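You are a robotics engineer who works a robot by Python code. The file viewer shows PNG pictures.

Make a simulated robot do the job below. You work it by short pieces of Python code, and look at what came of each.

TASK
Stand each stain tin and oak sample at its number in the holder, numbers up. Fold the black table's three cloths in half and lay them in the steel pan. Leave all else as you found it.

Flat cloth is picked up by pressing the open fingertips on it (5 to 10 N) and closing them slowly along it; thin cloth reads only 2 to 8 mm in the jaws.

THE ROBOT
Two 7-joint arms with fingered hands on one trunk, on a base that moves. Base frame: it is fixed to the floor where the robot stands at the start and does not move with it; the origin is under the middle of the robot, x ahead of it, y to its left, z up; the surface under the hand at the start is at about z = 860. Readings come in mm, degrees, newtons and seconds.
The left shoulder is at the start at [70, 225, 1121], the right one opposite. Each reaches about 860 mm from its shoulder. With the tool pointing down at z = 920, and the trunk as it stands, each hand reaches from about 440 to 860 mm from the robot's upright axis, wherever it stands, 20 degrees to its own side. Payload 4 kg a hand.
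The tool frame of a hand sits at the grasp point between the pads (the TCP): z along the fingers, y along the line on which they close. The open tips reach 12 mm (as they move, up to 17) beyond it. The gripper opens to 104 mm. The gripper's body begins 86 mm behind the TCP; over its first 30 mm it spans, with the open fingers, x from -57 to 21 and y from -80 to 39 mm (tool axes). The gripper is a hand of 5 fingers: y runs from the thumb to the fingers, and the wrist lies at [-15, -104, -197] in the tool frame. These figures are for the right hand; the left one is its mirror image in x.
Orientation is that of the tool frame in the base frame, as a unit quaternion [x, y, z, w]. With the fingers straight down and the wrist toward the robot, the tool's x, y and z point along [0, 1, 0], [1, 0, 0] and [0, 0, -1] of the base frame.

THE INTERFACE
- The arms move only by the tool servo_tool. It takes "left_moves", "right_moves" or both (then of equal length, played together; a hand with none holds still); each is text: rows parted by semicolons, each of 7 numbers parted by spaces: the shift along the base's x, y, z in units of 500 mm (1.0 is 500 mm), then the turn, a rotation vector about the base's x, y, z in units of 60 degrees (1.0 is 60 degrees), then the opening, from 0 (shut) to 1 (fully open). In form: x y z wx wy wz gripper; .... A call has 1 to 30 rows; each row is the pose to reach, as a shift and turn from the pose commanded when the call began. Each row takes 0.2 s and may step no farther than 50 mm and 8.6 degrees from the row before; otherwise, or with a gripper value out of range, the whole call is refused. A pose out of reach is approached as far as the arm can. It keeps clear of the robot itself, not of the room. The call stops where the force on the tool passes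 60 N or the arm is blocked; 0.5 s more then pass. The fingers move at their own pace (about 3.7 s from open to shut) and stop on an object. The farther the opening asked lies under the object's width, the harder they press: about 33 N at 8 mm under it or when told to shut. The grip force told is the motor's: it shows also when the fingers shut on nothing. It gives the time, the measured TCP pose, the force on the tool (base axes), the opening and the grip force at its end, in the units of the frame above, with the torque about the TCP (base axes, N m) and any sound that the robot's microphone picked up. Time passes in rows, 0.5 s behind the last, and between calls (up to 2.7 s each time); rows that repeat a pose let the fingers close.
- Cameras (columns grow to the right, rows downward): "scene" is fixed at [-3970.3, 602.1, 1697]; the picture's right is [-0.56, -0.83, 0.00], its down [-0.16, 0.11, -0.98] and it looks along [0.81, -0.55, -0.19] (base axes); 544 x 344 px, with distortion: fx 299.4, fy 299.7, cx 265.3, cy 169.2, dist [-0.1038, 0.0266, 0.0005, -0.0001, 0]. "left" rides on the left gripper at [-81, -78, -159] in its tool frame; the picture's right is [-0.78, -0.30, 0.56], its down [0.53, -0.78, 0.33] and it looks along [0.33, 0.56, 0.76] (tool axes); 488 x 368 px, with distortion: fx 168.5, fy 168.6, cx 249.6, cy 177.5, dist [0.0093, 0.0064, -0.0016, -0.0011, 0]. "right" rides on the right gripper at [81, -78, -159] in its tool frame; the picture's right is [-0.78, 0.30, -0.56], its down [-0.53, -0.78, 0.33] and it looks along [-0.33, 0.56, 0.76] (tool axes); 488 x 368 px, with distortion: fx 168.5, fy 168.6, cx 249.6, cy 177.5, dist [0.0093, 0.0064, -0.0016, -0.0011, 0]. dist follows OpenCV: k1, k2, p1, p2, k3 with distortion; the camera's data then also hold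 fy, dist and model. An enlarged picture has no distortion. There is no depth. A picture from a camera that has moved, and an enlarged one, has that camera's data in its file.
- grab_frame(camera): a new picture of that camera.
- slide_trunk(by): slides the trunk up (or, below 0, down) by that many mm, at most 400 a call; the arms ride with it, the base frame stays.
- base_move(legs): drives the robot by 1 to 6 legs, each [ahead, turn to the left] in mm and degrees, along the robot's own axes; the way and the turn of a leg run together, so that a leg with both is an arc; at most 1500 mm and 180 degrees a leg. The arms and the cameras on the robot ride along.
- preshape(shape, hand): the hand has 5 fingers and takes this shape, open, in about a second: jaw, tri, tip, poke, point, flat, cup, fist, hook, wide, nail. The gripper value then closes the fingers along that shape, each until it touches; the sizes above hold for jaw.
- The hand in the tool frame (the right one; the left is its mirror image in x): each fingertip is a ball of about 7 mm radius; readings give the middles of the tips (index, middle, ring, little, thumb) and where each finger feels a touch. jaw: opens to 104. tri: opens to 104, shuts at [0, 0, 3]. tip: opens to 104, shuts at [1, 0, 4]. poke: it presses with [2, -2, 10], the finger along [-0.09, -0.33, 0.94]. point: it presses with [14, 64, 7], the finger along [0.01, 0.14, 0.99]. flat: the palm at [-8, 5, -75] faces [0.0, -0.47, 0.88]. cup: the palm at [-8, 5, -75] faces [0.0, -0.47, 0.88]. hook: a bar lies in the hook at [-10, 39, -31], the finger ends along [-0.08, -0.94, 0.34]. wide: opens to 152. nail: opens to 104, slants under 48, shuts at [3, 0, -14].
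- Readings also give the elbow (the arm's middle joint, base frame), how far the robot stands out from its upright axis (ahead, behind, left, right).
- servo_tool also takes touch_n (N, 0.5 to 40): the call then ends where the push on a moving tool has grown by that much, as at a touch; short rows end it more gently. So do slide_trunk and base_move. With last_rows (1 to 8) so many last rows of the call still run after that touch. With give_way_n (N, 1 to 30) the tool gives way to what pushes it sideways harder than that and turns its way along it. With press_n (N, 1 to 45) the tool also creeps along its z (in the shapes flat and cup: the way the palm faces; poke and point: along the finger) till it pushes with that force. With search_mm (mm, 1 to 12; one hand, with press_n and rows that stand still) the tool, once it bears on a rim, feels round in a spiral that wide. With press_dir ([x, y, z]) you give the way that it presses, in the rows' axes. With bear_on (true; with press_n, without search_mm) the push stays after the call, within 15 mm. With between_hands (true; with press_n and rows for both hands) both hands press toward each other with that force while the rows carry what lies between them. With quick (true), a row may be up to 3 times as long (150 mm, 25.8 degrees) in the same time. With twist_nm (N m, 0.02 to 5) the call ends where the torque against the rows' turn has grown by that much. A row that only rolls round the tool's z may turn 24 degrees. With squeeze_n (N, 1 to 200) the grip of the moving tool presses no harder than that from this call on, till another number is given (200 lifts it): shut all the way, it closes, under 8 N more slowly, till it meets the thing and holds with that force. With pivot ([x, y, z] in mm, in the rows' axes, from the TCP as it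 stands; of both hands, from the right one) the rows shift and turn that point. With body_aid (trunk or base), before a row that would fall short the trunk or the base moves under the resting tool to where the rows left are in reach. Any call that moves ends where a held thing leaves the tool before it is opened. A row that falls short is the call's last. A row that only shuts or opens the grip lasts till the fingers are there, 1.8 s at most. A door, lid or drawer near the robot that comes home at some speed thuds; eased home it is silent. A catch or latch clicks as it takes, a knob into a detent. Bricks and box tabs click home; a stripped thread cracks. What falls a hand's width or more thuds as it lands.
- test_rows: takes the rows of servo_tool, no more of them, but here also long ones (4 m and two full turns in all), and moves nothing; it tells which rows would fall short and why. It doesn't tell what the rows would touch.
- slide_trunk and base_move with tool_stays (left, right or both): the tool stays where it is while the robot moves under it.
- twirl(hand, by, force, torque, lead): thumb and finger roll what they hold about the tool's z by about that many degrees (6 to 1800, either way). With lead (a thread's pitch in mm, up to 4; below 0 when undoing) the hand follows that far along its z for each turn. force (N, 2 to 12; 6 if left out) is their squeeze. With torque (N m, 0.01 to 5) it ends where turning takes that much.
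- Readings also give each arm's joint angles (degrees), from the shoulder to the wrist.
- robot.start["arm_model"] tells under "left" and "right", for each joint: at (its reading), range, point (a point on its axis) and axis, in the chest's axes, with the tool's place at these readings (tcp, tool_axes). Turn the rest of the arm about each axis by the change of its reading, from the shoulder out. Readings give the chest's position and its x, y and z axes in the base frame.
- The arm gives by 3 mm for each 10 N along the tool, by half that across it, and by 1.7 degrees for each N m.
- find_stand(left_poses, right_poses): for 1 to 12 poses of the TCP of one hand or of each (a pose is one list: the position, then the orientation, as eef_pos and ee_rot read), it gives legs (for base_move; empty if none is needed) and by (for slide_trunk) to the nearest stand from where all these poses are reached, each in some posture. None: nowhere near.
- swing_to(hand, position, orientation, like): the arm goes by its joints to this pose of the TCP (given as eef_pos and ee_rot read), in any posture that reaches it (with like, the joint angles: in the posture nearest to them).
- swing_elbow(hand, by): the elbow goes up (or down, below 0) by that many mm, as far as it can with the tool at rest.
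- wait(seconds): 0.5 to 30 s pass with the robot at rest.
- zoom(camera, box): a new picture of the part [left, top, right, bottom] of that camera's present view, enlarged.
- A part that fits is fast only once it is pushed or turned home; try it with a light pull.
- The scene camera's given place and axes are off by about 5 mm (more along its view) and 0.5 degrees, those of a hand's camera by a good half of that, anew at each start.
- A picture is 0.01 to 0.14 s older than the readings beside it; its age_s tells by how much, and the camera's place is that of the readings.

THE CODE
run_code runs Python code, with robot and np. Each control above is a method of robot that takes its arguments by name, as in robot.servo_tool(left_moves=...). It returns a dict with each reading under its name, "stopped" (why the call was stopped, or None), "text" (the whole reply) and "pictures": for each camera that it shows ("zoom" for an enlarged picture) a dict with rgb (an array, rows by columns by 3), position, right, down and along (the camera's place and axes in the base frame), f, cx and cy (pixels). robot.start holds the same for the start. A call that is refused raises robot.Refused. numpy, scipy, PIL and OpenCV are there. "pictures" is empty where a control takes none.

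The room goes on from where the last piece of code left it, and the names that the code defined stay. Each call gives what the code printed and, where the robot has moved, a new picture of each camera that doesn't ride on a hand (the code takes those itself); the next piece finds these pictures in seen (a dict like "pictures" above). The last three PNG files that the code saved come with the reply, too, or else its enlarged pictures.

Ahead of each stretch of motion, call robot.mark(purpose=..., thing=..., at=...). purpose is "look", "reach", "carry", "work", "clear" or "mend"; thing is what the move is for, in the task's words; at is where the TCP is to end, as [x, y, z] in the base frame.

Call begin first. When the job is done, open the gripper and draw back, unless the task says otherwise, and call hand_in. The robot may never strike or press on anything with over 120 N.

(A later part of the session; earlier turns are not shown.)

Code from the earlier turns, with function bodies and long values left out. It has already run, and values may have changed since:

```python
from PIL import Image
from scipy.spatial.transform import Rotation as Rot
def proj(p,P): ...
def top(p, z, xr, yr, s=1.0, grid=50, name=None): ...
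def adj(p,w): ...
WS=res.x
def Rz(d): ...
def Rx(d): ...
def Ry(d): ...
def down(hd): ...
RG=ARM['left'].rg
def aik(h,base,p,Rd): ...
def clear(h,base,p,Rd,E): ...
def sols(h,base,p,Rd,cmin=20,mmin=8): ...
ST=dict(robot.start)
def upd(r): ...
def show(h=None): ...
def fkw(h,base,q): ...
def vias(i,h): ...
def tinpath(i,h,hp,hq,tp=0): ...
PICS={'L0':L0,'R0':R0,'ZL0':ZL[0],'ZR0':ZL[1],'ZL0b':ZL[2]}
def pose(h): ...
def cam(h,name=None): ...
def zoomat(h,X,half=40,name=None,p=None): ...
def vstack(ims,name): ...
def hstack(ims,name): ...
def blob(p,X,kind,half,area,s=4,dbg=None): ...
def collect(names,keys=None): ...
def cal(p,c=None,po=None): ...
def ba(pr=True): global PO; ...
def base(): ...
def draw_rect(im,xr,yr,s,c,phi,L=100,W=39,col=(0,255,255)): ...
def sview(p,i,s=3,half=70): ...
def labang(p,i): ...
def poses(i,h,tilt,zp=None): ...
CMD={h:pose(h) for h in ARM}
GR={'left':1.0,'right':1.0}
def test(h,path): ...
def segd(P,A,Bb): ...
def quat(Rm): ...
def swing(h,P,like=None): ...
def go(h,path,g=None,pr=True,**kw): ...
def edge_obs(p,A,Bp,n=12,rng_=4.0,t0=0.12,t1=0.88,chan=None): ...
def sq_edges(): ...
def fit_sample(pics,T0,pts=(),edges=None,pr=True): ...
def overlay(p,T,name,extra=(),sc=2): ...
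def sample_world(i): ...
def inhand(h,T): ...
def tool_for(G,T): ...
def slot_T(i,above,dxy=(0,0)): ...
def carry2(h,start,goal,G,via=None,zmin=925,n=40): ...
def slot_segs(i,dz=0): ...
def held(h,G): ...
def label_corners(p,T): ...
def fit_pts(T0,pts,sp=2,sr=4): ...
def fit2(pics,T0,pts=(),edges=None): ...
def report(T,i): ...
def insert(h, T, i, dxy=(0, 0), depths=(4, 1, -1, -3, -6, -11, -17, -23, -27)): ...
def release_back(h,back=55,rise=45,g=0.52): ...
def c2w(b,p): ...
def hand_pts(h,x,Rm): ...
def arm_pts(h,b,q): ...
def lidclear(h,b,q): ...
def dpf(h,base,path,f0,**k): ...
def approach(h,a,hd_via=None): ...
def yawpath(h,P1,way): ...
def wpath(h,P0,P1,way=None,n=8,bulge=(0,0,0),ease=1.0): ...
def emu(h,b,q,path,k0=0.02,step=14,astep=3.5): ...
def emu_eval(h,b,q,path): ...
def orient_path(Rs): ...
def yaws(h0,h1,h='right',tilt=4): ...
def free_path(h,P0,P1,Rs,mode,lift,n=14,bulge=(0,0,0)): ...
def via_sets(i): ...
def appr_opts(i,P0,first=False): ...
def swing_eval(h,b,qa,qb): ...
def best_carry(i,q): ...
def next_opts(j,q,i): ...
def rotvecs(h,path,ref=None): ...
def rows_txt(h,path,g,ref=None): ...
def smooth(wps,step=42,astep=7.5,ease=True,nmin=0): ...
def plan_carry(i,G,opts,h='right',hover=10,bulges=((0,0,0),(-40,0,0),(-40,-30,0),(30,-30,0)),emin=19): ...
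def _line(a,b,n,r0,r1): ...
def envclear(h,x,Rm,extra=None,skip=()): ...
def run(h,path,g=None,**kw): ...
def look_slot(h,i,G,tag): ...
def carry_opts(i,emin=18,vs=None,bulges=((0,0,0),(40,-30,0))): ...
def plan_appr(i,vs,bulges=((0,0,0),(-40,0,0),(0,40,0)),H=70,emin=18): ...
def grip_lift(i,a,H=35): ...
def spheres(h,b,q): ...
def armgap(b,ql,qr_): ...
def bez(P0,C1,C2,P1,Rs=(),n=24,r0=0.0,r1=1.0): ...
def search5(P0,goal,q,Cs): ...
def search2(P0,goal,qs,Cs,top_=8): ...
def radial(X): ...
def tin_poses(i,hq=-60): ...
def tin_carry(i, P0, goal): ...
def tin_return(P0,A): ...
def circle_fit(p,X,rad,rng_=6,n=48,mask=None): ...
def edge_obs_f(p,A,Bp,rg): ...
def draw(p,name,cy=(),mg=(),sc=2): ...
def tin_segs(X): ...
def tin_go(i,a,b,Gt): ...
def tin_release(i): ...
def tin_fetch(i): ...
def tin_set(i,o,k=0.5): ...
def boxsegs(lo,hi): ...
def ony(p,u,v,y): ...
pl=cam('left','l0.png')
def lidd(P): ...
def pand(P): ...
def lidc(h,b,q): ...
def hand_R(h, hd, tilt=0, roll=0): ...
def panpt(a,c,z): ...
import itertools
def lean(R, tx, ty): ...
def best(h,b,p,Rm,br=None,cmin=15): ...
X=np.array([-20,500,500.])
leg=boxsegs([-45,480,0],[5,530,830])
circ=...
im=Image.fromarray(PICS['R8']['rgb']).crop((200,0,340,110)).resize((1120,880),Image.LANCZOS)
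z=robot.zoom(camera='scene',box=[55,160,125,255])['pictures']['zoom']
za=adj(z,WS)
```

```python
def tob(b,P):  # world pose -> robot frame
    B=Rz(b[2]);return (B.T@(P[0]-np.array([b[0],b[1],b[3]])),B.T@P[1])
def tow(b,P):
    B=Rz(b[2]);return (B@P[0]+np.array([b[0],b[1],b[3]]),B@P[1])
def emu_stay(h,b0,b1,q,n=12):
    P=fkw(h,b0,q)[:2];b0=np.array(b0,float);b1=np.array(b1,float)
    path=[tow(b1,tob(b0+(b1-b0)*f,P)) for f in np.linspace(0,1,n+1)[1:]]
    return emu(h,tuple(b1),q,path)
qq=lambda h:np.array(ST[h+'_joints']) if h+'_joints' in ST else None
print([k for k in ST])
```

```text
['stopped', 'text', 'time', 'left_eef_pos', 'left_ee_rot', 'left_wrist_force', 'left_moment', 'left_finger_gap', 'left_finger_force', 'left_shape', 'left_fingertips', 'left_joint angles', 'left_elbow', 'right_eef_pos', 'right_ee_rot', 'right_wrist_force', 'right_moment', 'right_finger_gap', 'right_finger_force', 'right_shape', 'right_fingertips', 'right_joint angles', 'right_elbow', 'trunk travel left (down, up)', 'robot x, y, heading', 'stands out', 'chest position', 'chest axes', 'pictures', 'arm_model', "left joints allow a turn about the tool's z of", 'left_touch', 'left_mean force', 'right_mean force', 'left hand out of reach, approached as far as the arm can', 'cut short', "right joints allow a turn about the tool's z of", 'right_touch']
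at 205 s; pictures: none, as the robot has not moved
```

```python
qq=lambda h:np.array(ST[h+'_joint angles'],float)
I=lambda a:np.round(a).astype(int).tolist()
AL,AR=-105,90
def score(h,b,poses):
    out=[]
    for p,Rm in poses:
        Q,E,m=aik(h,b,p,Rm)
        if not len(Q): return -99,None
        k=(Q[:,5]<0)&(m>3)
        if not k.any(): return -98,None
        Q,E,m=Q[k],E[k],m[k];c=clear(h,b,p,Rm,E)
        s=np.minimum(m*2.0,c);i=s.argmax();out.append((s[i],Q[i]))
    return min(o[0] for o in out),[I(o[1]) for o in out]
rows=[]
for bx,bh,bz in itertools.product([-110,-80,-50],[58,64,70,76],[1290,1351]):
    b=(bx,190,bh,bz)
    sl=max((score('left',b,[(panpt(AL,60,990),lean(down(hd),tx,ty)),(panpt(AL,-42,890),lean(down(hd),tx,ty))])[0],hd,tx,ty) for hd in(5,20) for tx in(0,-10) for ty in(0,-12))
    sr=max((score('right',b,[(panpt(AR,60,990),lean(down(hd),tx,ty)),(panpt(AR,-42,890),lean(down(hd),tx,ty))])[0],hd,tx,ty) for hd in(160,175) for tx in(0,-12) for ty in(-10,-22))
    print(b,I(sl),I(sr))
```

```text
(-110, 190, 58, 1290) [50, 5, -10, -12] [-99, 175, 0, -10]
(-110, 190, 58, 1351) [51, 5, -10, -12] [-99, 175, 0, -10]
(-110, 190, 64, 1290) [40, 5, -10, -12] [31, 160, -12, -22]
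(-110, 190, 64, 1351) [38, 5, -10, -12] [-99, 175, 0, -10]
(-110, 190, 70, 1290) [24, 5, -10, -12] [75, 160, -12, -22]
(-110, 190, 70, 1351) [19, 5, -10, -12] [55, 160, -12, -22]
(-110, 190, 76, 1290) [-98, 20, -10, 0] [99, 160, -12, -22]
(-110, 190, 76, 1351) [-98, 20, -10, -12] [85, 160, -12, -22]
(-80, 190, 58, 1290) [51, 5, -10, -12] [-99, 175, 0, -10]
(-80, 190, 58, 1351) [58, 20, -10, -12] [-99, 175, 0, -10]
(-80, 190, 64, 1290) [47, 5, -10, -12] [58, 160, -12, -22]
(-80, 190, 64, 1351) [48, 5, -10, -12] [18, 160, -12, -22]
(-80, 190, 70, 1290) [36, 5, -10, -12] [82, 160, -12, -22]
(-80, 190, 70, 1351) [33, 5, -10, -12] [70, 160, -12, -22]
(-80, 190, 76, 1290) [19, 5, -10, -12] [103, 160, -12, -22]
(-80, 190, 76, 1351) [15, 5, -10, -12] [93, 160, -12, -22]
(-50, 190, 58, 1290) [53, 20, 0, -12] [-99, 175, 0, -10]
(-50, 190, 58, 1351) [64, 20, -10, -12] [-99, 175, 0, -10]
(-50, 190, 64, 1290) [54, 20, -10, -12] [56, 160, -12, -22]
(-50, 190, 64, 1351) [56, 20, -10, -12] [39, 160, -12, -22]
(-50, 190, 70, 1290) [44, 5, -10, -12] [79, 160, -12, -22]
(-50, 190, 70, 1351) [44, 5, -10, -12] [67, 160, -12, -22]
(-50, 190, 76, 1290) [31, 5, -10, -12] [100, 160, 0, -22]
(-50, 190, 76, 1351) [28, 5, -10, -12] [90, 160, -12, -22]
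at 205 s; pictures: none, as the robot has not moved
```

```python
b0=base(); bW=(-191,192,0,1351.1); bP=(-60,191,69,1351.1)
def rep(h,b,o,tag=''):
    Q=o[:,:7];mg=np.minimum(Q-RG[:,0],RG[:,1]-Q).min(1)
    cl=min(clear(h,b,*fkw(h,b,r[:7])[:2],r[8:][None])[0] for r in o[::3]);ld=min(lidc(h,b,r[:7]) for r in np.r_[o[::3],o[-1:]])
    print(tag,h,'err',round(o[:,7].max(),1),'mg',round(mg.min()),'cl',round(cl),'lid',round(ld),'q',I(Q[-1]),'elb',I(o[-1,8:]));return Q[-1]
RW=(np.array([291,151,965.]),down(89))
P0=CMD['right']
pR0=bez(P0,P0[0]+[0,0,75],RW[0]+[10,-40,70],RW,[down(15)],r0=0.1)
print('env',min(envclear('right',*P) for P in pR0[2:]))
qR=rep('right',b0,emu('right',b0,qq('right'),pR0),'S0')
o=emu_stay('right',b0,bW,qR);qR1=rep('right',bW,o,'S1')
print('gap after turn',armgap(bW,qq('left'),qR1), I(fkw('left',bW,qq('left'))[0]))
for f in np.linspace(0,1,7):
    b=tuple(np.array(b0)+(np.array(bW)-b0)*f);i=min(len(o)-1,int(f*len(o)));print(round(b[2]),round(armgap(b,qq('left'),o[i,:7])),round(lidc('left',b,qq('left'))),end=' | ')
LW=(np.array([96,153,930.]),down(-91))
Q,E,m=sols('left',bW,*LW)
print()
for q,e,mm in list(zip(Q,E,m))[::2]: print(I(q),I(e),round(mm),I(swing_eval('left',bW,qq('left'),q)))
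```

```text
env 28.69827710700355
S0 right err 0.3 mg 10 cl 57 lid 386 q [-39, 10, 62, 123, 74, -89, -63] elb [18, -54, 1096]
S1 right err 0.3 mg 20 cl 84 lid 386 q [28, 13, -29, 92, 56, -88, -53] elb [45, -99, 1073]
gap after turn 119.52877896538146 [166, 289, 1078]
63 350 51 | 53 350 24 | 42 350 25 | 32 300 40 | 21 235 56 | 11 171 54 | 0 120 54 | 
[-8, -3, -30, 119, 26, -95, -57] [-149, 388, 1023] 20 [200, 55, 28]
[-4, 2, -34, 119, 30, -91, -50] [-129, 420, 1021] 24 [199, 58, 33]
[0, 8, -39, 119, 34, -88, -44] [-108, 449, 1022] 25 [199, 58, 33]
[4, 13, -44, 119, 37, -84, -38] [-83, 477, 1028] 25 [201, 58, 34]
[9, 17, -50, 119, 40, -79, -33] [-57, 501, 1038] 25 [203, 58, 41]
[15, 21, -56, 119, 42, -74, -27] [-30, 522, 1051] 25 [207, 58, 48]
[21, 25, -63, 119, 44, -70, -22] [-2, 539, 1068] 25 [214, 58, 52]
[28, 28, -70, 119, 46, -65, -17] [26, 553, 1088] 25 [224, 58, 53]
[35, 29, -78, 119, 47, -59, -11] [54, 562, 1110] 25 [235, 58, 53]
[43, 30, -86, 119, 48, -54, -5] [80, 566, 1135] 25 [249, 58, 54]
[51, 30, -95, 119, 48, -49, 1] [106, 566, 1162] 25 [265, 58, 53]
[58, 29, -103, 119, 47, -44, 7] [129, 561, 1190] 25 [282, 58, 53]
[65, 27, -111, 119, 45, -39, 15] [151, 552, 1219] 25 [300, 58, 53]
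[72, 25, -118, 119, 42, -34, 23] [169, 538, 1248] 25 [317, 58, 52]
[78, 21, -125, 119, 37, -29, 34] [184, 520, 1276] 22 [333, 58, 52]
[84, 17, -131, 119, 29, -25, 47] [196, 499, 1304] 16 [348, 58, 51]
[89, 12, -137, 119, 18, -23, 63] [204, 474, 1330] 10 [360, 58, 50]
[-6, 0, -32, 119, -152, 93, 127] [-139, 404, 1021] 12 [20, 58, 34]
[-2, 5, -36, 119, -148, 90, 133] [-119, 435, 1021] 16 [15, 58, 33]
[2, 10, -41, 119, -145, 86, 139] [-96, 463, 1025] 19 [11, 58, 33]
[7, 15, -47, 119, -142, 81, 144] [-71, 489, 1032] 22 [11, 58, 37]
[12, 19, -53, 119, -139, 77, 150] [-44, 512, 1044] 22 [16, 58, 45]
[18, 23, -59, 119, -137, 72, 155] [-16, 531, 1059] 17 [26, 58, 50]
[24, 26, -66, 119, -135, 67, 161] [12, 547, 1077] 11 [38, 58, 53]
[69, 26, -114, 119, -136, 36, -161] [160, 545, 1233] 11 [211, 58, 53]
[75, 23, -121, 119, -140, 32, -152] [177, 529, 1262] 20 [231, 58, 52]
[81, 19, -128, 119, -147, 27, -140] [190, 510, 1290] 17 [251, 58, 51]
at 205 s; pictures: none, as the robot has not moved
```

```python
from scipy.interpolate import CubicSpline, PchipInterpolator
def pair(c,phi,sp,k=0.0):
    """c: middle of the two TCPs, phi: direction left->right TCP, k: share of the pan twist/lean"""
    u=np.array([np.cos(np.radians(phi)),np.sin(np.radians(phi)),0]);B=Rz(phi-95.5)
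    RL=B@lean(down(5.5+k*TW['L'][0]),k*TW['L'][1],k*TW['L'][2])@Rx(-0.7);RR=B@lean(down(185.5+k*TW['R'][0]),k*TW['R'][1],k*TW['R'][2])@Rx(-0.7)
    return (np.array(c,float)-u*sp/2,RL),(np.array(c,float)+u*sp/2,RR)
TW={'L':(8,-4,-12),'R':(-22,-8,-21)}
def pairpath(keys,n=200):
    """keys: rows x y z phi sp k [speed]; smooth curve through them"""
    K=np.array(keys,float);d=np.linalg.norm(np.diff(K[:,:3],axis=0),axis=1)+1.7*np.abs(np.diff(K[:,3]))+20*np.abs(np.diff(K[:,5]));s=np.r_[0,np.cumsum(d)]
    D=PchipInterpolator(s,K)(np.linspace(0,s[-1],n));return D
def resample(D,step=40,astep=7,ease=(0.35,0.7),easeo=(0.7,0.35)):
    PP=[pair(r[:3],r[3],r[4],r[5]) for r in D];st=D[1:,6] if D.shape[1]>6 else step;ds=np.zeros(len(D)-1)
    for j in(0,1):
        P=np.array([p[j][0] for p in PP]);Rs=Rot.from_matrix(np.array([p[j][1] for p in PP]))
        ds=np.maximum.reduce([ds,np.linalg.norm(np.diff(P,axis=0),axis=1)/st,np.degrees((Rs[1:]*Rs[:-1].inv()).magnitude())/astep])
    s=np.r_[0,np.cumsum(ds+1e-9)];w=np.r_[ease,np.ones(max(0,int(np.ceil(s[-1]-sum(ease)-sum(easeo))))),easeo]
    t=np.cumsum(w)/w.sum()*s[-1];R_=np.array([np.interp(t,s,D[:,k]) for k in range(6)]).T
    PP=[pair(r[:3],r[3],r[4],r[5]) for r in R_];return [p[0] for p in PP],[p[1] for p in PP],R_
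def emu2(b,ql,qr_,pL,pR,tag='',pr=True):
    QL=[];QR=[];eL=eR=0
    for a,c in zip(pL,pR):
        o=emu('left',b,ql,[a]);ql=o[-1,:7];QL.append(o[-1]);o=emu('right',b,qr_,[c]);qr_=o[-1,:7];QR.append(o[-1])
    QL=np.array(QL);QR=np.array(QR)
    if pr:
        rep('left',b,QL,tag);rep('right',b,QR,tag);print('   gap',round(min(armgap(b,a[:7],c[:7]) for a,c in zip(QL,QR))))
    return ql,qr_
SP=196
def drape_keys(z0,c0=60,c1=-44,sp=SP-2,am=-5):
    f=lambda c,z,v:[*panpt(am,c,z),95.5,sp,1,v]
    return [f(c0+6,z0+128,28),f(c0+3,z0+102,16),f(c0-14,z0+80,16),f(c0-50,z0+48,18),f(c1+16,z0+14,18),f(c1,z0,16)]
cW=np.array([195.5,152,873.])
lift=[[*cW,-1,SP,0,25],[cW[0]+3,cW[1]-3,960,-1,SP-2,0.1,35],[250,105,1050,8,SP-2,0.5,40]]
for ql0 in([0,8,-39,119,34,-88,-44],[15,21,-56,119,42,-74,-27],[35,29,-78,119,47,-59,-11]):
    L,R=pair(cW,-1,SP);ql,qr2=emu2(bW,np.array(ql0,float),qR1,[L],[R],'down',False)
    pL,pR,_=resample(pairpath(lift));ql,qr2=emu2(bW,ql,qr2,pL,pR,'lift')
    c=tow(bP,tob(bW,(np.array(lift[-1][:3],float),np.eye(3))))[0];print(I(c))
    keys=[[*c,8+69,SP-2,0.5,35],[305,670,1048,92,SP-2,0.95,35]]+drape_keys(888)
    pL,pR,_=resample(pairpath(keys));print(len(pL));emu2(bP,ql,qr2,pL,pR,'drape')
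```

```text
lift left err 0.3 mg 18 cl 39 lid 39 q [16, -2, -45, 122, 25, -95, -21] elb [-19, 390, 1038]
lift right err 0.3 mg 25 cl 79 lid 385 q [37, 18, -29, 97, 57, -90, -50] elb [85, -126, 1110]
   gap 50
[179, 572, 1050]
20
drape left err 0.4 mg 11 cl 20 lid 72 q [32, 6, -63, 81, 17, -48, 5] elb [-196, 515, 1077]
drape right err 1.4 mg 21 cl 79 lid 46 q [52, -2, -30, 28, 62, -56, -103] elb [253, 436, 1163]
   gap 6
lift left err 0.3 mg 18 cl 52 lid 52 q [26, 7, -54, 122, 33, -88, -9] elb [34, 441, 1060]
lift right err 0.3 mg 25 cl 79 lid 385 q [37, 18, -29, 97, 57, -90, -50] elb [85, -126, 1110]
   gap 50
[179, 572, 1050]
20
drape left err 0.4 mg 12 cl 38 lid 65 q [34, 7, -65, 81, 17, -48, 8] elb [-198, 523, 1082]
drape right err 1.4 mg 21 cl 79 lid 46 q [52, -2, -30, 28, 62, -56, -103] elb [253, 436, 1163]
   gap 6
lift left err 0.3 mg 18 cl 89 lid 91 q [44, 17, -70, 122, 40, -75, 9] elb [109, 493, 1126]
lift right err 0.3 mg 25 cl 79 lid 385 q [37, 18, -29, 97, 57, -90, -50] elb [85, -126, 1110]
   gap 50
[179, 572, 1050]
20
drape left err 0.3 mg 15 cl 61 lid 75 q [40, 9, -74, 81, 19, -46, 17] elb [-200, 550, 1103]
drape right err 1.4 mg 21 cl 79 lid 46 q [52, -2, -30, 28, 62, -56, -103] elb [253, 436, 1163]
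   gap 6
at 205 s; pictures: none, as the robot has not moved
```

```python
def chain(bz,bP_,tw,ql0,carry=(262,95,1050,4),show_=False):
    global TW
    TW=tw;bw=(-191,192,0,bz);bp=(*bP_,bz)
    L,R=pair(cW,-1,SP);ql,qr2=emu2(bw,np.array(ql0,float),qR1,[L],[R],'down',False)
    lift=[[*cW,-1,SP,0,25],[cW[0]+3,cW[1]-3,960,-1,SP-2,0.1,35],[*carry,SP-2,0.5,40]]
    pL,pR,_=resample(pairpath(lift,60));ql,qr2=emu2(bw,ql,qr2,pL,pR,'lift',show_)
    c=tow(bp,tob(bw,(np.array(lift[-1][:3],float),np.eye(3))))[0]
    keys=[[*c,carry[3]+bp[2],SP-2,0.5,35],[305,670,1048,92,SP-2,0.95,35]]+drape_keys(888)
    pL,pR,_=resample(pairpath(keys,80));return emu2(bp,ql,qr2,pL,pR,'drape',True)
q0=[28,28,-70,119,46,-65,-17]
for bz,bp,tw in[(1290,(-60,191,69),{'L':(0,-12,-8),'R':(-22,0,-21)}),(1290,(-55,191,71),{'L':(0,-14,-5),'R':(-15,0,-20)}),(1290,(-55,191,72),{'L':(0,-14,-5),'R':(-20,0,-14)}),(1260,(-55,191,72),{'L':(0,-10,-5),'R':(-20,0,-14)})]:
    print(bz,bp,tw);chain(bz,bp,tw,q0,show_=(bz==1260))
```

```text
1290 (-60, 191, 69) {'L': (0, -12, -8), 'R': (-22, 0, -21)}
drape left err 0.2 mg 18 cl 42 lid 41 q [38, 13, -63, 89, 35, -46, -4] elb [-222, 549, 1038]
drape right err 1.0 mg 23 cl 89 lid 63 q [53, 3, -31, 37, 70, -64, -98] elb [280, 429, 1106]
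   gap 17
1290 (-55, 191, 71) {'L': (0, -14, -5), 'R': (-15, 0, -20)}
drape left err 0.3 mg 17 cl 43 lid 35 q [38, 12, -63, 87, 42, -43, -8] elb [-225, 544, 1038]
drape right err 1.3 mg 18 cl 94 lid 50 q [55, 4, -34, 35, 72, -68, -102] elb [285, 445, 1116]
   gap 30
1290 (-55, 191, 72) {'L': (0, -14, -5), 'R': (-20, 0, -14)}
drape left err 0.3 mg 16 cl 43 lid 35 q [39, 11, -65, 86, 42, -43, -8] elb [-225, 544, 1042]
drape right err 2.1 mg 4 cl 96 lid 42 q [57, 4, -35, 31, 73, -68, -95] elb [282, 457, 1126]
   gap 34
1260 (-55, 191, 72) {'L': (0, -10, -5), 'R': (-20, 0, -14)}
lift left err 0.4 mg 13 cl 8 lid 8 q [50, 12, -56, 121, 59, -83, 0] elb [137, 467, 1060]
lift right err 0.3 mg 21 cl 69 lid 385 q [51, 24, -32, 95, 72, -92, -40] elb [125, -158, 1078]
   gap 63
drape left err 0.3 mg 15 cl 38 lid 37 q [45, 11, -67, 89, 42, -50, -2] elb [-217, 566, 1034]
drape right err 1.4 mg 18 cl 102 lid 42 q [58, 7, -38, 38, 75, -70, -89] elb [297, 452, 1099]
   gap 28
at 205 s; pictures: none, as the robot has not moved
```

```python
def pair(c,phi,sp,k=0.0,ln=0.0):
    u=np.array([np.cos(np.radians(phi)),np.sin(np.radians(phi)),0]);B=Rz(phi-90)@Ry(ln)
    RL=B@lean(down(k*TW['L'][0]),k*TW['L'][1],k*TW['L'][2])@Rx(-0.7);RR=B@lean(down(180+k*TW['R'][0]),k*TW['R'][1],k*TW['R'][2])@Rx(-0.7)
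    return (np.array(c,float)-u*sp/2,RL),(np.array(c,float)+u*sp/2,RR)
def pairpath(keys,n=120):
    """keys: x y z phi sp k lean speed"""
    K=np.array(keys,float);d=np.linalg.norm(np.diff(K[:,:3],axis=0),axis=1)+1.7*np.abs(np.diff(K[:,3]))+20*np.abs(np.diff(K[:,5]));s=np.r_[0,np.cumsum(d)]
    return PchipInterpolator(s,K)(np.linspace(0,s[-1],n))
def resample(D,astep=7,ease=(0.35,0.7),easeo=(0.7,0.35)):
    PP=[pair(r[:3],*r[3:7]) for r in D];st=D[1:,7];ds=np.zeros(len(D)-1)
    for j in(0,1):
        P=np.array([p[j][0] for p in PP]);Rs=Rot.from_matrix(np.array([p[j][1] for p in PP]))
        ds=np.maximum.reduce([ds,np.linalg.norm(np.diff(P,axis=0),axis=1)/st,np.degrees((Rs[1:]*Rs[:-1].inv()).magnitude())/astep])
    s=np.r_[0,np.cumsum(ds+1e-9)];w=np.r_[ease,np.ones(max(0,int(np.ceil(s[-1]-sum(ease)-sum(easeo))))),easeo]
    t=np.cumsum(w)/w.sum()*s[-1];R_=np.array([np.interp(t,s,D[:,k]) for k in range(7)]).T
    PP=[pair(r[:3],*r[3:7]) for r in R_];return [p[0] for p in PP],[p[1] for p in PP],R_
def drape_keys(z0,c0=60,c1=-44,sp=SP-2,am=-14,l0=-14,l1=-3):
    f=lambda c,z,l,v:[*panpt(am,c,z),95.5,sp,1,l0+(l1-l0)*l,v]
    return [f(c0+6,z0+128,0,28),f(c0+3,z0+102,0,16),f(c0-14,z0+80,0.1,16),f(c0-50,z0+48,0.5,18),f(c1+16,z0+14,0.9,18),f(c1,z0,1,16)]
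def emu2(b,ql,qr_,pL,pR,tag='',pr=True):
    QL=[];QR=[]
    for a,c in zip(pL,pR):
        o=emu('left',b,ql,[a]);ql=o[-1,:7];QL.append(o[-1]);o=emu('right',b,qr_,[c]);qr_=o[-1,:7];QR.append(o[-1])
    QL=np.array(QL);QR=np.array(QR)
    if pr:
        rep('left',b,QL,tag);rep('right',b,QR,tag);print('   gap',round(min(armgap(b,a[:7],c[:7]) for a,c in zip(QL,QR))),'min j4',I([QL[:,3].min(),QR[:,3].min()]),'min j2',I([QL[:,1].min(),QR[:,1].min()]))
    return ql,qr_
def chain(bz,bP_,tw,ql0,carry=(270,90,1050,4),show_=False):
    global TW
    TW=tw;bw=(-191,192,0,bz);bp=(*bP_,bz)
    L,R=pair(cW,-1,SP);ql,qr2=emu2(bw,np.array(ql0,float),qR1,[L],[R],'down',False)
    lift=[[*cW,-1,SP,0,0,25],[cW[0]+3,cW[1]-3,960,-1,SP-2,0.1,0,35],[*carry,SP-2,0.5,0,40]]
    pL,pR,_=resample(pairpath(lift,60));ql,qr2=emu2(bw,ql,qr2,pL,pR,'lift',show_)
    c=tow(bp,tob(bw,(np.array(lift[-1][:3],float),np.eye(3))))[0]
    keys=[[*c,carry[3]+bp[2],SP-2,0.5,0,35],[305,665,1048,92,SP-2,0.95,-12,35]]+drape_keys(890)
    pL,pR,_=resample(pairpath(keys,80));return emu2(bp,ql,qr2,pL,pR,'drape',True)
for bz,bp,tw in[(1290,(-55,191,70),{'L':(0,-5,-8),'R':(-8,0,-22)}),(1290,(-55,191,72),{'L':(0,-5,-8),'R':(-8,0,-18)}),(1300,(-50,191,72),{'L':(0,-5,-12),'R':(-10,0,-20)}),(1351,(-50,191,73),{'L':(0,-5,-12),'R':(-12,0,-24)})]:
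    print(bz,bp,tw);chain(bz,bp,tw,q0,show_=(bz==1300))
```

```text
1290 (-55, 191, 70) {'L': (0, -5, -8), 'R': (-8, 0, -22)}
drape left err 0.4 mg 19 cl 42 lid 42 q [39, 10, -64, 90, 32, -53, -2] elb [-207, 546, 1039]
drape right err 1.0 mg 25 cl 93 lid 65 q [56, 4, -37, 36, 74, -70, -108] elb [289, 441, 1119]
   gap 33 min j4 [80, 36] min j2 [-4, 4]
1290 (-55, 191, 72) {'L': (0, -5, -8), 'R': (-8, 0, -18)}
drape left err 0.2 mg 18 cl 50 lid 49 q [41, 8, -67, 88, 34, -51, -2] elb [-208, 546, 1046]
drape right err 0.6 mg 24 cl 99 lid 47 q [58, 6, -40, 34, 75, -72, -105] elb [290, 454, 1127]
   gap 37 min j4 [78, 34] min j2 [-5, 6]
1300 (-50, 191, 72) {'L': (0, -5, -12), 'R': (-10, 0, -20)}
lift left err 0.4 mg 15 cl 41 lid 41 q [47, 11, -61, 119, 52, -82, -3] elb [126, 465, 1086]
lift right err 0.3 mg 23 cl 84 lid 385 q [45, 22, -29, 93, 69, -91, -52] elb [110, -148, 1094]
   gap 63 min j4 [119, 88] min j2 [11, 13]
drape left err 0.2 mg 18 cl 52 lid 52 q [39, 9, -68, 89, 27, -51, 0] elb [-208, 539, 1049]
drape right err 0.9 mg 25 cl 95 lid 52 q [54, 6, -36, 38, 72, -69, -104] elb [294, 443, 1120]
   gap 35 min j4 [80, 38] min j2 [-5, 6]
1351 (-50, 191, 73) {'L': (0, -5, -12), 'R': (-12, 0, -24)}
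drape left err 0.2 mg 17 cl 52 lid 72 q [36, 7, -69, 81, 26, -43, -4] elb [-204, 519, 1088]
drape right err 0.4 mg 27 cl 87 lid 44 q [49, 4, -26, 34, 68, -64, -114] elb [277, 436, 1147]
   gap 24 min j4 [73, 34] min j2 [-6, 4]
at 205 s; pictures: none, as the robot has not moved
```

```python
TW={'L':(0,-5,-12),'R':(-10,0,-20)}
ql_=qq('left');out=[]
for p,hd,tl in itertools.product([(97,154,965),(110,160,990),(130,170,1000),(150,200,1000),(140,150,1020)],[-91,-75,-60],[0,15,30]):
    P=(np.array(p,float),down(hd)@Rx(-tl));Q,E,m=sols('left',bW,*P);k=Q[:,5]<0
    for q in Q[k][::2]:
        ev=swing_eval('left',bW,ql_,q)
        if ev[0]<192 and q[1]>8:
            g=min(armgap(bW,ql_+(q-ql_)*f,qR1) for f in np.linspace(0,1,9));out.append((p,hd,tl,I(q),I(ev),round(g)))
for o in out[::max(1,len(out)//45)]: print(o)
```

```text
((97, 154, 965), -91, 30, [-6, 20, -30, 118, 71, -64, -63], [188, 77, 40], 17)
((97, 154, 965), -91, 30, [-2, 25, -36, 118, 74, -58, -60], [185, 78, 50], 14)
((97, 154, 965), -91, 30, [3, 30, -43, 118, 76, -51, -58], [185, 78, 54], 8)
((97, 154, 965), -91, 30, [8, 35, -50, 118, 78, -44, -56], [187, 78, 54], 12)
((97, 154, 965), -91, 30, [15, 39, -59, 118, 81, -37, -54], [192, 78, 39], 17)
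((97, 154, 965), -91, 30, [63, 41, -116, 118, -114, -2, 162], [133, 78, 54], 10)
((97, 154, 965), -91, 30, [70, 38, -125, 118, -92, -9, 144], [166, 78, 54], 21)
((97, 154, 965), -91, 30, [77, 33, -133, 118, -88, -16, 144], [191, 78, 54], 33)
((97, 154, 965), -75, 15, [-13, 9, -30, 128, 36, -73, -42], [184, 85, 36], 30)
((97, 154, 965), -75, 15, [-9, 15, -35, 128, 37, -69, -35], [183, 85, 35], 30)
((97, 154, 965), -75, 15, [-5, 20, -40, 128, 37, -64, -29], [184, 85, 40], 31)
((97, 154, 965), -75, 15, [0, 26, -46, 128, 37, -60, -22], [186, 85, 50], 29)
((97, 154, 965), -75, 15, [6, 30, -53, 128, 36, -55, -15], [190, 85, 54], 33)
((97, 154, 965), -75, 30, [-21, 9, -21, 125, 56, -62, -61], [171, 76, 41], 42)
((97, 154, 965), -75, 30, [-18, 15, -26, 125, 57, -56, -56], [167, 79, 44], 39)
((97, 154, 965), -75, 30, [-15, 21, -31, 125, 57, -50, -51], [164, 78, 49], 36)
((97, 154, 965), -75, 30, [-10, 27, -37, 125, 56, -44, -46], [163, 78, 54], 35)
((97, 154, 965), -75, 30, [-5, 32, -44, 125, 55, -38, -39], [164, 78, 54], 41)
((97, 154, 965), -75, 30, [1, 37, -51, 125, 52, -32, -32], [167, 78, 48], 45)
((97, 154, 965), -75, 30, [8, 41, -60, 125, 47, -26, -22], [173, 78, 31], 52)
((97, 154, 965), -60, 15, [-19, 9, -34, 132, 19, -64, -27], [165, 85, 28], 39)
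((97, 154, 965), -60, 15, [-15, 15, -39, 132, 18, -61, -19], [166, 85, 34], 39)
((97, 154, 965), -60, 15, [-10, 20, -44, 132, 17, -59, -11], [169, 85, 40], 41)
((97, 154, 965), -60, 15, [-4, 25, -50, 132, 16, -57, -3], [173, 85, 47], 43)
((97, 154, 965), -60, 15, [2, 29, -57, 132, 14, -55, 6], [181, 85, 54], 43)
((97, 154, 965), -60, 15, [10, 33, -64, 132, 11, -54, 15], [191, 85, 54], 35)
((97, 154, 965), -60, 30, [-29, 9, -25, 129, 41, -46, -50], [145, 79, 46], 54)
((97, 154, 965), -60, 30, [-25, 15, -30, 129, 38, -41, -42], [143, 79, 50], 51)
((97, 154, 965), -60, 30, [-21, 21, -35, 129, 34, -37, -33], [142, 79, 53], 52)
((97, 154, 965), -60, 30, [-17, 27, -41, 129, 28, -33, -21], [142, 79, 54], 59)
((97, 154, 965), -60, 30, [-11, 32, -48, 129, 20, -30, -9], [144, 78, 54], 64)
((97, 154, 965), -60, 30, [-4, 36, -55, 129, 10, -28, 6], [150, 78, 51], 54)
((97, 154, 965), -60, 30, [3, 40, -64, 129, -1, -28, 22], [158, 78, 36], 37)
((97, 154, 965), -60, 30, [12, 42, -73, 129, -11, -28, 38], [165, 78, 25], 28)
((110, 160, 990), -91, 30, [72, 41, -121, 120, -110, -4, 163], [139, 103, 54], 9)
((110, 160, 990), -91, 30, [79, 37, -129, 120, -95, -11, 152], [168, 103, 54], 28)
((110, 160, 990), -75, 30, [-18, 9, -20, 127, 55, -65, -56], [186, 102, 39], 34)
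((110, 160, 990), -75, 30, [-15, 16, -25, 127, 56, -59, -51], [182, 103, 41], 33)
((110, 160, 990), -75, 30, [-12, 22, -30, 127, 57, -53, -47], [179, 103, 47], 33)
((110, 160, 990), -75, 30, [-7, 28, -36, 127, 57, -47, -41], [177, 103, 54], 34)
((110, 160, 990), -75, 30, [-2, 33, -42, 127, 55, -41, -35], [178, 103, 54], 39)
((110, 160, 990), -75, 30, [4, 38, -50, 127, 53, -35, -28], [180, 103, 42], 46)
((110, 160, 990), -75, 30, [11, 42, -58, 127, 49, -29, -19], [186, 103, 25], 48)
((110, 160, 990), -60, 15, [-13, 12, -36, 134, 21, -68, -21], [183, 110, 31], 31)
((110, 160, 990), -60, 15, [-8, 18, -40, 134, 20, -65, -13], [185, 110, 37], 31)
((110, 160, 990), -60, 15, [-3, 23, -46, 134, 19, -63, -5], [188, 110, 45], 35)
((110, 160, 990), -60, 30, [-26, 10, -25, 132, 40, -51, -45], [160, 104, 39], 45)
((110, 160, 990), -60, 30, [-22, 16, -29, 132, 37, -46, -37], [158, 104, 46], 45)
((110, 160, 990), -60, 30, [-18, 22, -34, 132, 34, -42, -28], [157, 104, 52], 45)
((110, 160, 990), -60, 30, [-14, 28, -40, 132, 29, -38, -18], [157, 103, 54], 50)
((110, 160, 990), -60, 30, [-8, 33, -46, 132, 22, -34, -7], [159, 103, 54], 56)
((110, 160, 990), -60, 30, [-1, 37, -54, 132, 14, -32, 6], [164, 103, 46], 57)
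((110, 160, 990), -60, 30, [6, 41, -62, 132, 5, -31, 20], [171, 103, 30], 45)
((130, 170, 1000), -75, 30, [-8, 22, -28, 127, 60, -55, -46], [190, 113, 46], 20)
((130, 170, 1000), -75, 30, [-4, 28, -34, 127, 60, -49, -41], [187, 113, 54], 20)
((130, 170, 1000), -75, 30, [0, 34, -40, 127, 60, -42, -36], [187, 113, 54], 25)
((130, 170, 1000), -75, 30, [6, 39, -48, 127, 58, -36, -30], [189, 113, 38], 32)
((130, 170, 1000), -60, 30, [-22, 10, -22, 132, 42, -54, -43], [174, 114, 43], 35)
((130, 170, 1000), -60, 30, [-19, 16, -27, 132, 40, -49, -36], [170, 114, 46], 35)
((130, 170, 1000), -60, 30, [-15, 22, -32, 132, 37, -44, -28], [168, 113, 51], 35)
((130, 170, 1000), -60, 30, [-11, 28, -37, 132, 33, -40, -19], [167, 113, 54], 38)
((130, 170, 1000), -60, 30, [-5, 34, -44, 132, 28, -36, -8], [168, 113, 54], 45)
((130, 170, 1000), -60, 30, [1, 38, -51, 132, 21, -33, 4], [171, 113, 41], 52)
((130, 170, 1000), -60, 30, [9, 42, -60, 132, 12, -31, 17], [177, 113, 23], 50)
((150, 200, 1000), -75, 30, [0, 37, -35, 125, 69, -43, -43], [191, 113, 46], 22)
((150, 200, 1000), -75, 30, [6, 42, -43, 125, 70, -37, -39], [190, 113, 23], 24)
((150, 200, 1000), -75, 30, [75, 48, -125, 125, -59, -15, 117], [188, 113, 41], 41)
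((150, 200, 1000), -60, 30, [-20, 11, -16, 131, 49, -57, -46], [187, 114, 42], 39)
((150, 200, 1000), -60, 30, [-17, 18, -21, 131, 49, -51, -40], [181, 114, 47], 39)
((150, 200, 1000), -60, 30, [-15, 24, -25, 131, 47, -45, -33], [176, 113, 54], 39)
((150, 200, 1000), -60, 30, [-11, 31, -31, 131, 44, -40, -25], [172, 113, 54], 40)
((150, 200, 1000), -60, 30, [-6, 37, -37, 131, 40, -35, -16], [169, 113, 47], 41)
((150, 200, 1000), -60, 30, [0, 42, -45, 131, 33, -31, -5], [169, 113, 24], 46)
((140, 150, 1020), -91, 30, [93, 29, -139, 119, -94, -20, 163], [188, 133, 53], 31)
((140, 150, 1020), -60, 30, [-16, 11, -28, 133, 35, -55, -33], [183, 134, 39], 24)
((140, 150, 1020), -60, 30, [-12, 17, -33, 133, 33, -50, -25], [182, 133, 39], 28)
((140, 150, 1020), -60, 30, [-8, 23, -38, 133, 30, -46, -17], [183, 133, 46], 32)
((140, 150, 1020), -60, 30, [-2, 28, -44, 133, 26, -43, -7], [185, 133, 54], 39)
((140, 150, 1020), -60, 30, [4, 33, -51, 133, 21, -40, 3], [189, 133, 54], 43)
at 205 s; pictures: none, as the robot has not moved
```

```python
RW=(np.array([325,112,1000.]),down(80))
P0=CMD['right']
pR0=smooth([P0]+bez(P0,P0[0]+[-5,5,65],RW[0]+[15,-50,25],RW,[down(10)],r0=0.12),step=42,astep=8.2)
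print(len(pR0),'env',min(envclear('right',*P) for P in pR0[1:]),test('right',pR0))
qR=rep('right',b0,emu('right',b0,qq('right'),pR0),'S0')
qR1=rep('right',bW,emu_stay('right',b0,bW,qR),'S1')
LW=(np.array([92,165,985.]),down(-68)@Rx(-20))
Q,E,m=sols('left',bW,*LW);k=Q[:,5]<0
for q in Q[k][:22:2]:
    print(I(q),I(swing_eval('left',bW,ql_,q)),round(min(armgap(bW,ql_+(q-ql_)*f,qR1) for f in np.linspace(0,1,13))))
```

```text
19 env 31.43648748899495 every row is in reach
S0 right err 0.2 mg 14 cl 64 lid 448 q [-40, 13, 71, 121, 78, -91, -57] elb [34, -66, 1105]
S1 right err 0.3 mg 22 cl 94 lid 448 q [32, 18, -27, 93, 59, -88, -46] elb [61, -126, 1091]
[-25, -1, -21, 134, 34, -74, -51] [180, 101, 20] 91
[-22, 5, -24, 134, 35, -70, -45] [177, 103, 30] 87
[-19, 12, -28, 134, 35, -65, -38] [176, 103, 39] 81
[-15, 18, -33, 134, 34, -61, -31] [175, 103, 44] 77
[-11, 24, -38, 134, 33, -57, -24] [176, 103, 50] 75
[-6, 29, -44, 134, 31, -53, -16] [177, 103, 54] 76
[1, 34, -51, 134, 29, -49, -8] [181, 103, 54] 78
[8, 38, -59, 134, 25, -46, 2] [189, 103, 43] 76
[16, 41, -68, 134, 21, -43, 12] [199, 103, 29] 57
[45, 44, -98, 134, 2, -38, 46] [236, 103, 22] 53
[55, 42, -109, 134, -5, -38, 58] [248, 103, 43] 70
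at 205 s; pictures: scene
```

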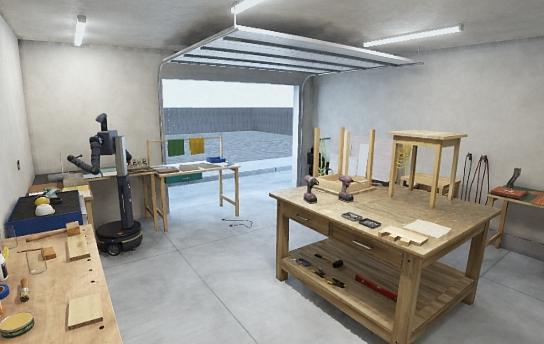

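```python
print('GR',GR)
robot.mark(purpose='reach',thing='white cloth',at=[325,112,1000])
r=go('right',pR0,0.47)
print(I(emu_stay('right',b0,bW,qq('right'))[-1]))
if not r['stopped']:
    r=upd(robot.base_move(legs=[[0,-63.7]],tool_stays='right'));show();print(r['text'][-400:])
```

```text
GR {'left': 0.52, 'right': 0.58}
right pos [324.6, 112.5, 1000.1] F [1.9, 0.1, 0.5] gap 49.4 gf 0.0 q [-49.4, 16.2, 67.7, 120.9, 82.3, -81.3, -55.0] elb [36.0, -102.0, 1142.0]
t 209.5 base [-191.0, 191.2, 63.7] chest [-190.9, 192.6, 1350.8] stopped None
["right joints allow a turn about the tool's z of: [340.0, -170.0]"]
[32, 18, -27, 93, 59, -88, -45, 0, 62, -126, 1092]
left pos [166.8, 290.0, 1077.9] F [0.4, 0.6, -0.4] gap 53.7 gf 0.0 q [-8.0, 24.9, 1.1, 128.5, -95.4, 72.2, 144.3] elb [-142.0, 557.0, 1053.0]
right pos [325.8, 114.6, 999.7] F [0.9, -1.1, -1.2] gap 49.4 gf 0.0 q [33.2, 19.2, -29.6, 92.4, 60.2, -86.5, -44.2] elb [66.0, -132.0, 1098.0]
t 219.0 base [-189.2, 188.9, -0.0] chest [-190.7, 193.0, 1351.6] stopped None
3, -54.6], [-37.4, -7.8, -61.0], [0.9, -33.0, 3.1]]
right_joint angles: [33.2, 19.2, -29.6, 92.4, 60.2, -86.5, -44.2]
right_elbow: [66.0, -132.0, 1098.0]
trunk travel left (down, up): [-847.0, 93.0]
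robot x, y, heading: [-189.2, 188.9, -0.0]
stands out: [580.0, 270.0, 430.0, 400.0]
chest position: [-190.7, 193.0, 1351.6]
chest axes: [[1.0, -0.0011, 0.0], [0.0011, 1.0, -0.0001], [0.0, 0.0001, 1.0]]
at 219 s; pictures: scene
```

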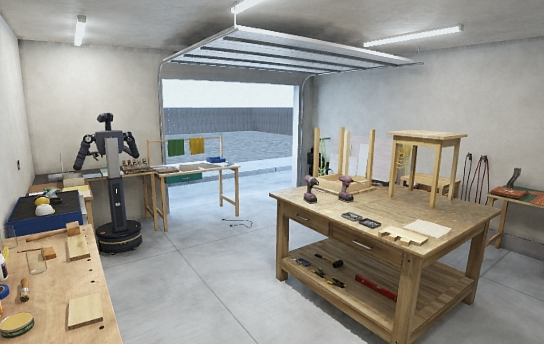

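```python
for h in('left','right'): CMD[h]=pose(h)
b=base();print(b)
Q,E,m=sols('left',b,*LW);k=Q[:,5]<0;Q=Q[k];ql=Q[np.abs(Q-[-3,32,-48,134,30,-51,-12]).sum(1).argmin()]
print(I(ql),I(swing_eval('left',b,qq('left'),ql)),round(min(armgap(b,qq('left')+(ql-qq('left'))*f,qq('right')) for f in np.linspace(0,1,13))))
pa=cam('left','Lw0')
robot.mark(purpose='reach',thing='white cloth',at=I(LW[0]))
r=swing('left',LW,ql)
pl=cam('left','Lw1');pr_=cam('right','Rw1')
hstack([Image.fromarray(pl['rgb']),Image.fromarray(pr_['rgb'])]).save('a.png')
hstack([top(cal(pl),861.5,(20,380),(-20,320),s=1.8),top(cal(pr_),861.5,(20,380),(-20,320),s=1.8)]).save('b.png')
```

```text
(-190.7, 193.0, np.float64(-0.06302533204418151), 1351.6)
[-3, 32, -47, 134, 30, -51, -12] [178, 103, 56] 76
left pos [91.8, 165.1, 985.0] F [-0.9, 1.1, 0.3] gap 53.7 gf 0.1 q [-1.9, 32.1, -48.2, 133.9, 29.6, -50.3, -10.9] elb [-117.0, 581.0, 1065.0]
t 222.7 base [-189.2, 188.9, 0.1] chest [-190.5, 192.8, 1352.2] stopped None
Traceback (most recent call last):
  File "code127", line 9, in <module>
    hstack([Image.fromarray(pl['rgb']),Image.fromarray(pr_['rgb'])]).save('a.png')
    ~~~~~~^^^^^^^^^^^^^^^^^^^^^^^^^^^^^^^^^^^^^^^^^^^^^^^^^^^^^^^^^^
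TypeError: hstack() missing 1 required positional argument: 'name'
at 223 s; pictures: scene
```

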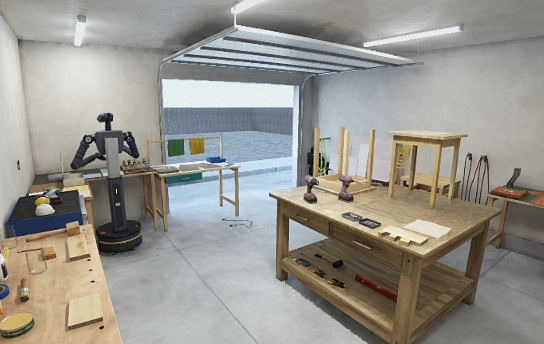

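```python
def hs(ims,name):
    ims=[Image.fromarray(i['rgb']) if isinstance(i,dict) else i for i in ims]
    W=sum(i.width for i in ims);o=Image.new('RGB',(W,max(i.height for i in ims)));x=0
    for i in ims: o.paste(i,(x,0));x+=i.width
    o.save(name);return o
big=lambda p,s=1.6:Image.fromarray(p['rgb']).resize((int(p['rgb'].shape[1]*s),int(p['rgb'].shape[0]*s)),Image.LANCZOS)
hs([big(pl),big(pr_)],'a.png')
hs([top(cal(pl),861.5,(20,380),(-20,320),s=2),top(cal(pr_),861.5,(20,380),(-20,320),s=2)],'b.png')
```

```text
at 223 s; pictures: a.png, b.png
```

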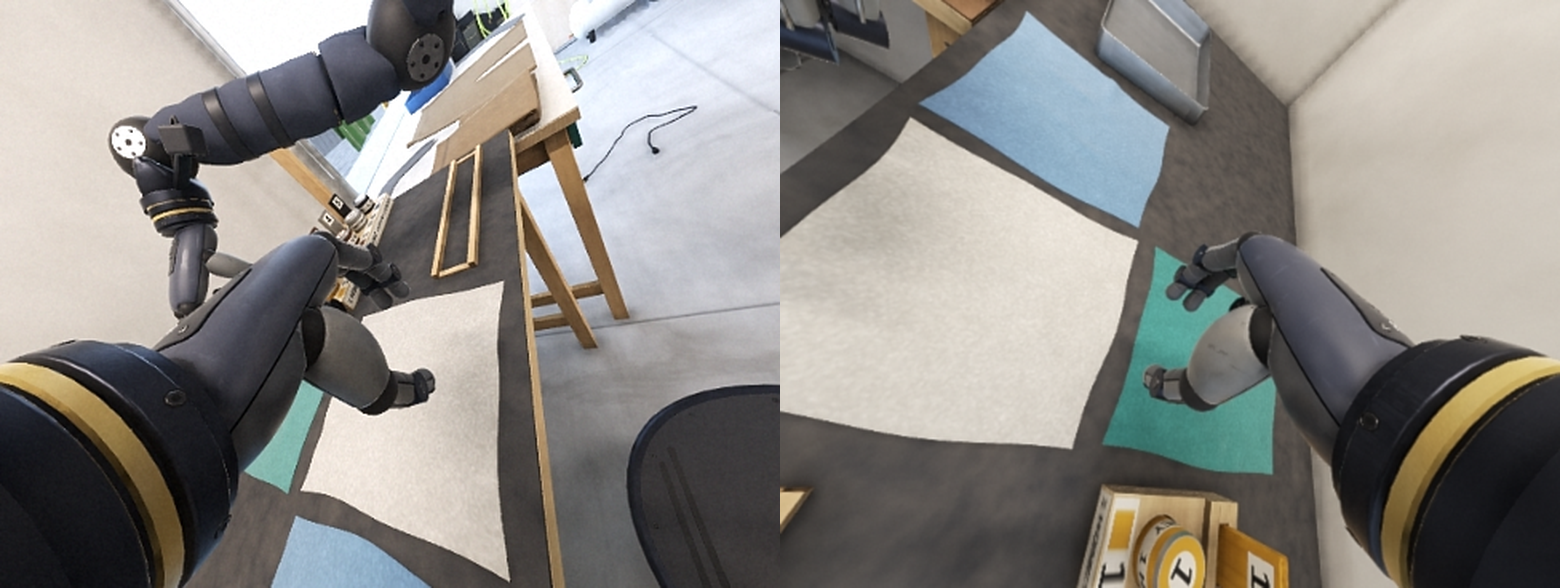

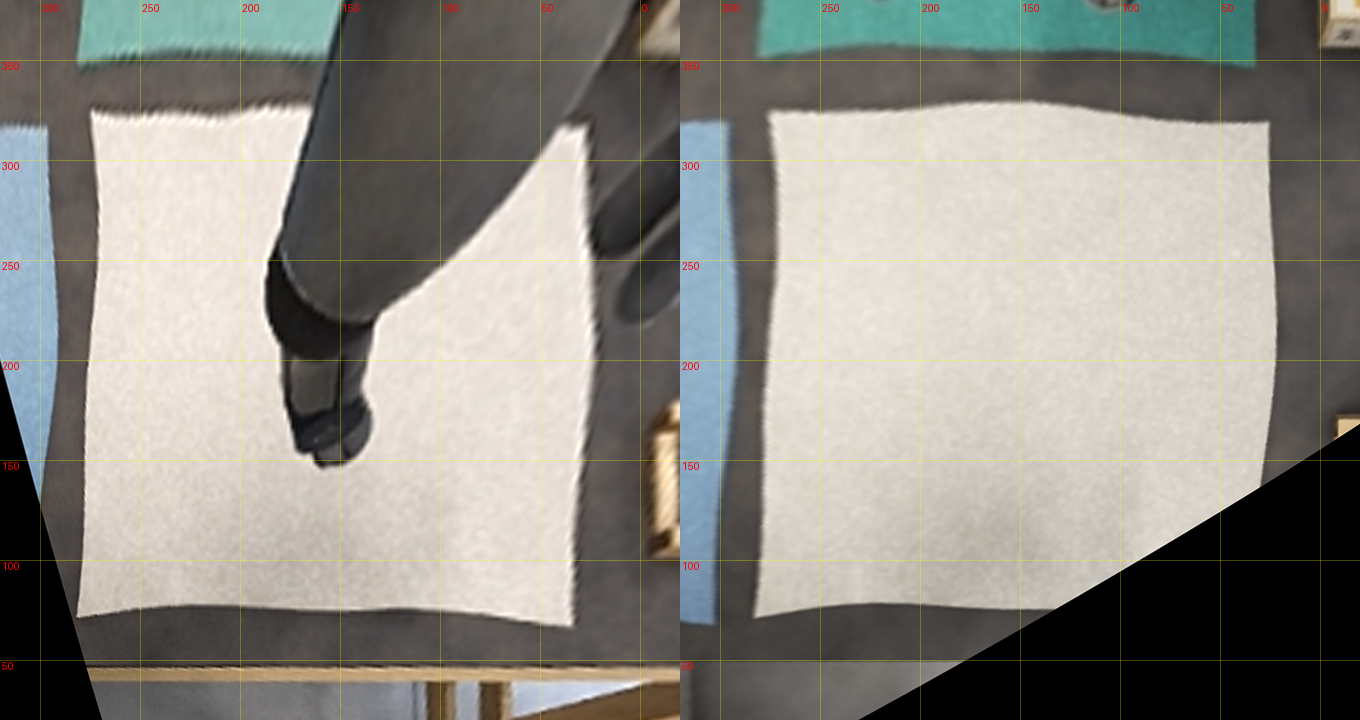

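```python
draw(cal(pr_),'a.png',circ,leg)
def go2(pL,pR,gL=None,gR=None,pr=True,**kw):
    n=len(pL);assert n==len(pR)
    f=lambda g,h:[GR[h] if g is None else g]*n if (g is None or np.isscalar(g)) else list(g)
    gl,gr=f(gL,'left'),f(gR,'right')
    r=upd(robot.servo_tool(left_moves=rows_txt('left',pL,gl),right_moves=rows_txt('right',pR,gr),**kw))
    GR['left'],GR['right']=gl[-1],gr[-1]
    for h,p in(('left',pL),('right',pR)):
        CMD[h]=(np.array(p[-1][0],float),p[-1][1])
        if r['stopped'] or 'press_n' in kw or 'touch_n' in kw: CMD[h]=pose(h)
    if pr:
        show();ex=[l for l in r['text'].split('\n') if not l.startswith(('left_','right_','time','trunk travel','robot x','stands out','chest')) or 'touch' in l or 'mean' in l]
        if ex: print(ex)
    return r
def test2(pL,pR):
    return robot.test_rows(left_moves=rows_txt('left',pL,GR['left']),right_moves=rows_txt('right',pR,GR['right']))['text'].split('\n')[0]
def sync2(wl,wr,step=40,astep=7.5):
    n=max(len(smooth([CMD['left']]+wl,step,astep)),len(smooth([CMD['right']]+wr,step,astep)))
    a=smooth([CMD['left']]+wl,step,astep,nmin=n);c=smooth([CMD['right']]+wr,step,astep,nmin=n)
    n=max(len(a),len(c));return a+[a[-1]]*(n-len(a)),c+[c[-1]]*(n-len(c))
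cW=np.array([195.5,152.7,875.]);SP=197
L,R=pair(cW,-2,SP)
robot.mark(purpose='reach',thing='white cloth',at=I(R[0]))
r=upd(robot.slide_trunk(by=-50))
for h in('left','right'): CMD[h]=(CMD[h][0]+[0,0,-50],CMD[h][1])
show();print(CMD['left'][0],CMD['right'][0])
def appr(h,T,up_=35):
    P=CMD[h];return bez(P,P[0]+(T[0]+[0,0,up_]-P[0])*0.5,T[0]+[0,0,up_],T,r1=0.8)
pL,pR=sync2(appr('left',L),appr('right',R),step=28,astep=6.5)
print(len(pL),test2(pL,pR));emu2(base(),qq('left'),qq('right'),pL,pR,'down')
print([round(envclear('left',*P)) for P in pL],[round(envclear('right',*P)) for P in pR])
```

```text
left pos [92.4, 165.2, 935.1] F [0.0, 0.8, 0.5] gap 53.7 gf 0.1 q [-1.9, 32.1, -48.1, 133.9, 29.7, -50.4, -10.8] elb [-117.0, 581.0, 1014.0]
right pos [326.3, 114.7, 950.4] F [-1.4, -1.6, -0.2] gap 49.4 gf 0.0 q [33.2, 19.1, -29.4, 92.4, 60.1, -86.6, -44.2] elb [66.0, -131.0, 1048.0]
t 223.9 base [-189.2, 188.9, 0.1] chest [-190.7, 192.9, 1301.4] stopped None
[ 92. 165. 935.] [325.8 114.6 949.7]
7 every row is in reach
down left err 0.6 mg 11 cl 16 lid 16 q [19, 25, -61, 118, 45, -69, -26] elb [-12, 540, 1014]
down right err 0.1 mg 29 cl 92 lid 387 q [27, 16, -34, 88, 59, -80, -55] elb [41, -115, 1025]
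   gap 93 min j4 [118, 88] min j2 [25, 16]
[51, 46, 42, 36, 28, 13, 3] [72, 61, 50, 38, 24, 9, 3]
at 224 s; pictures: scene, a.png
```

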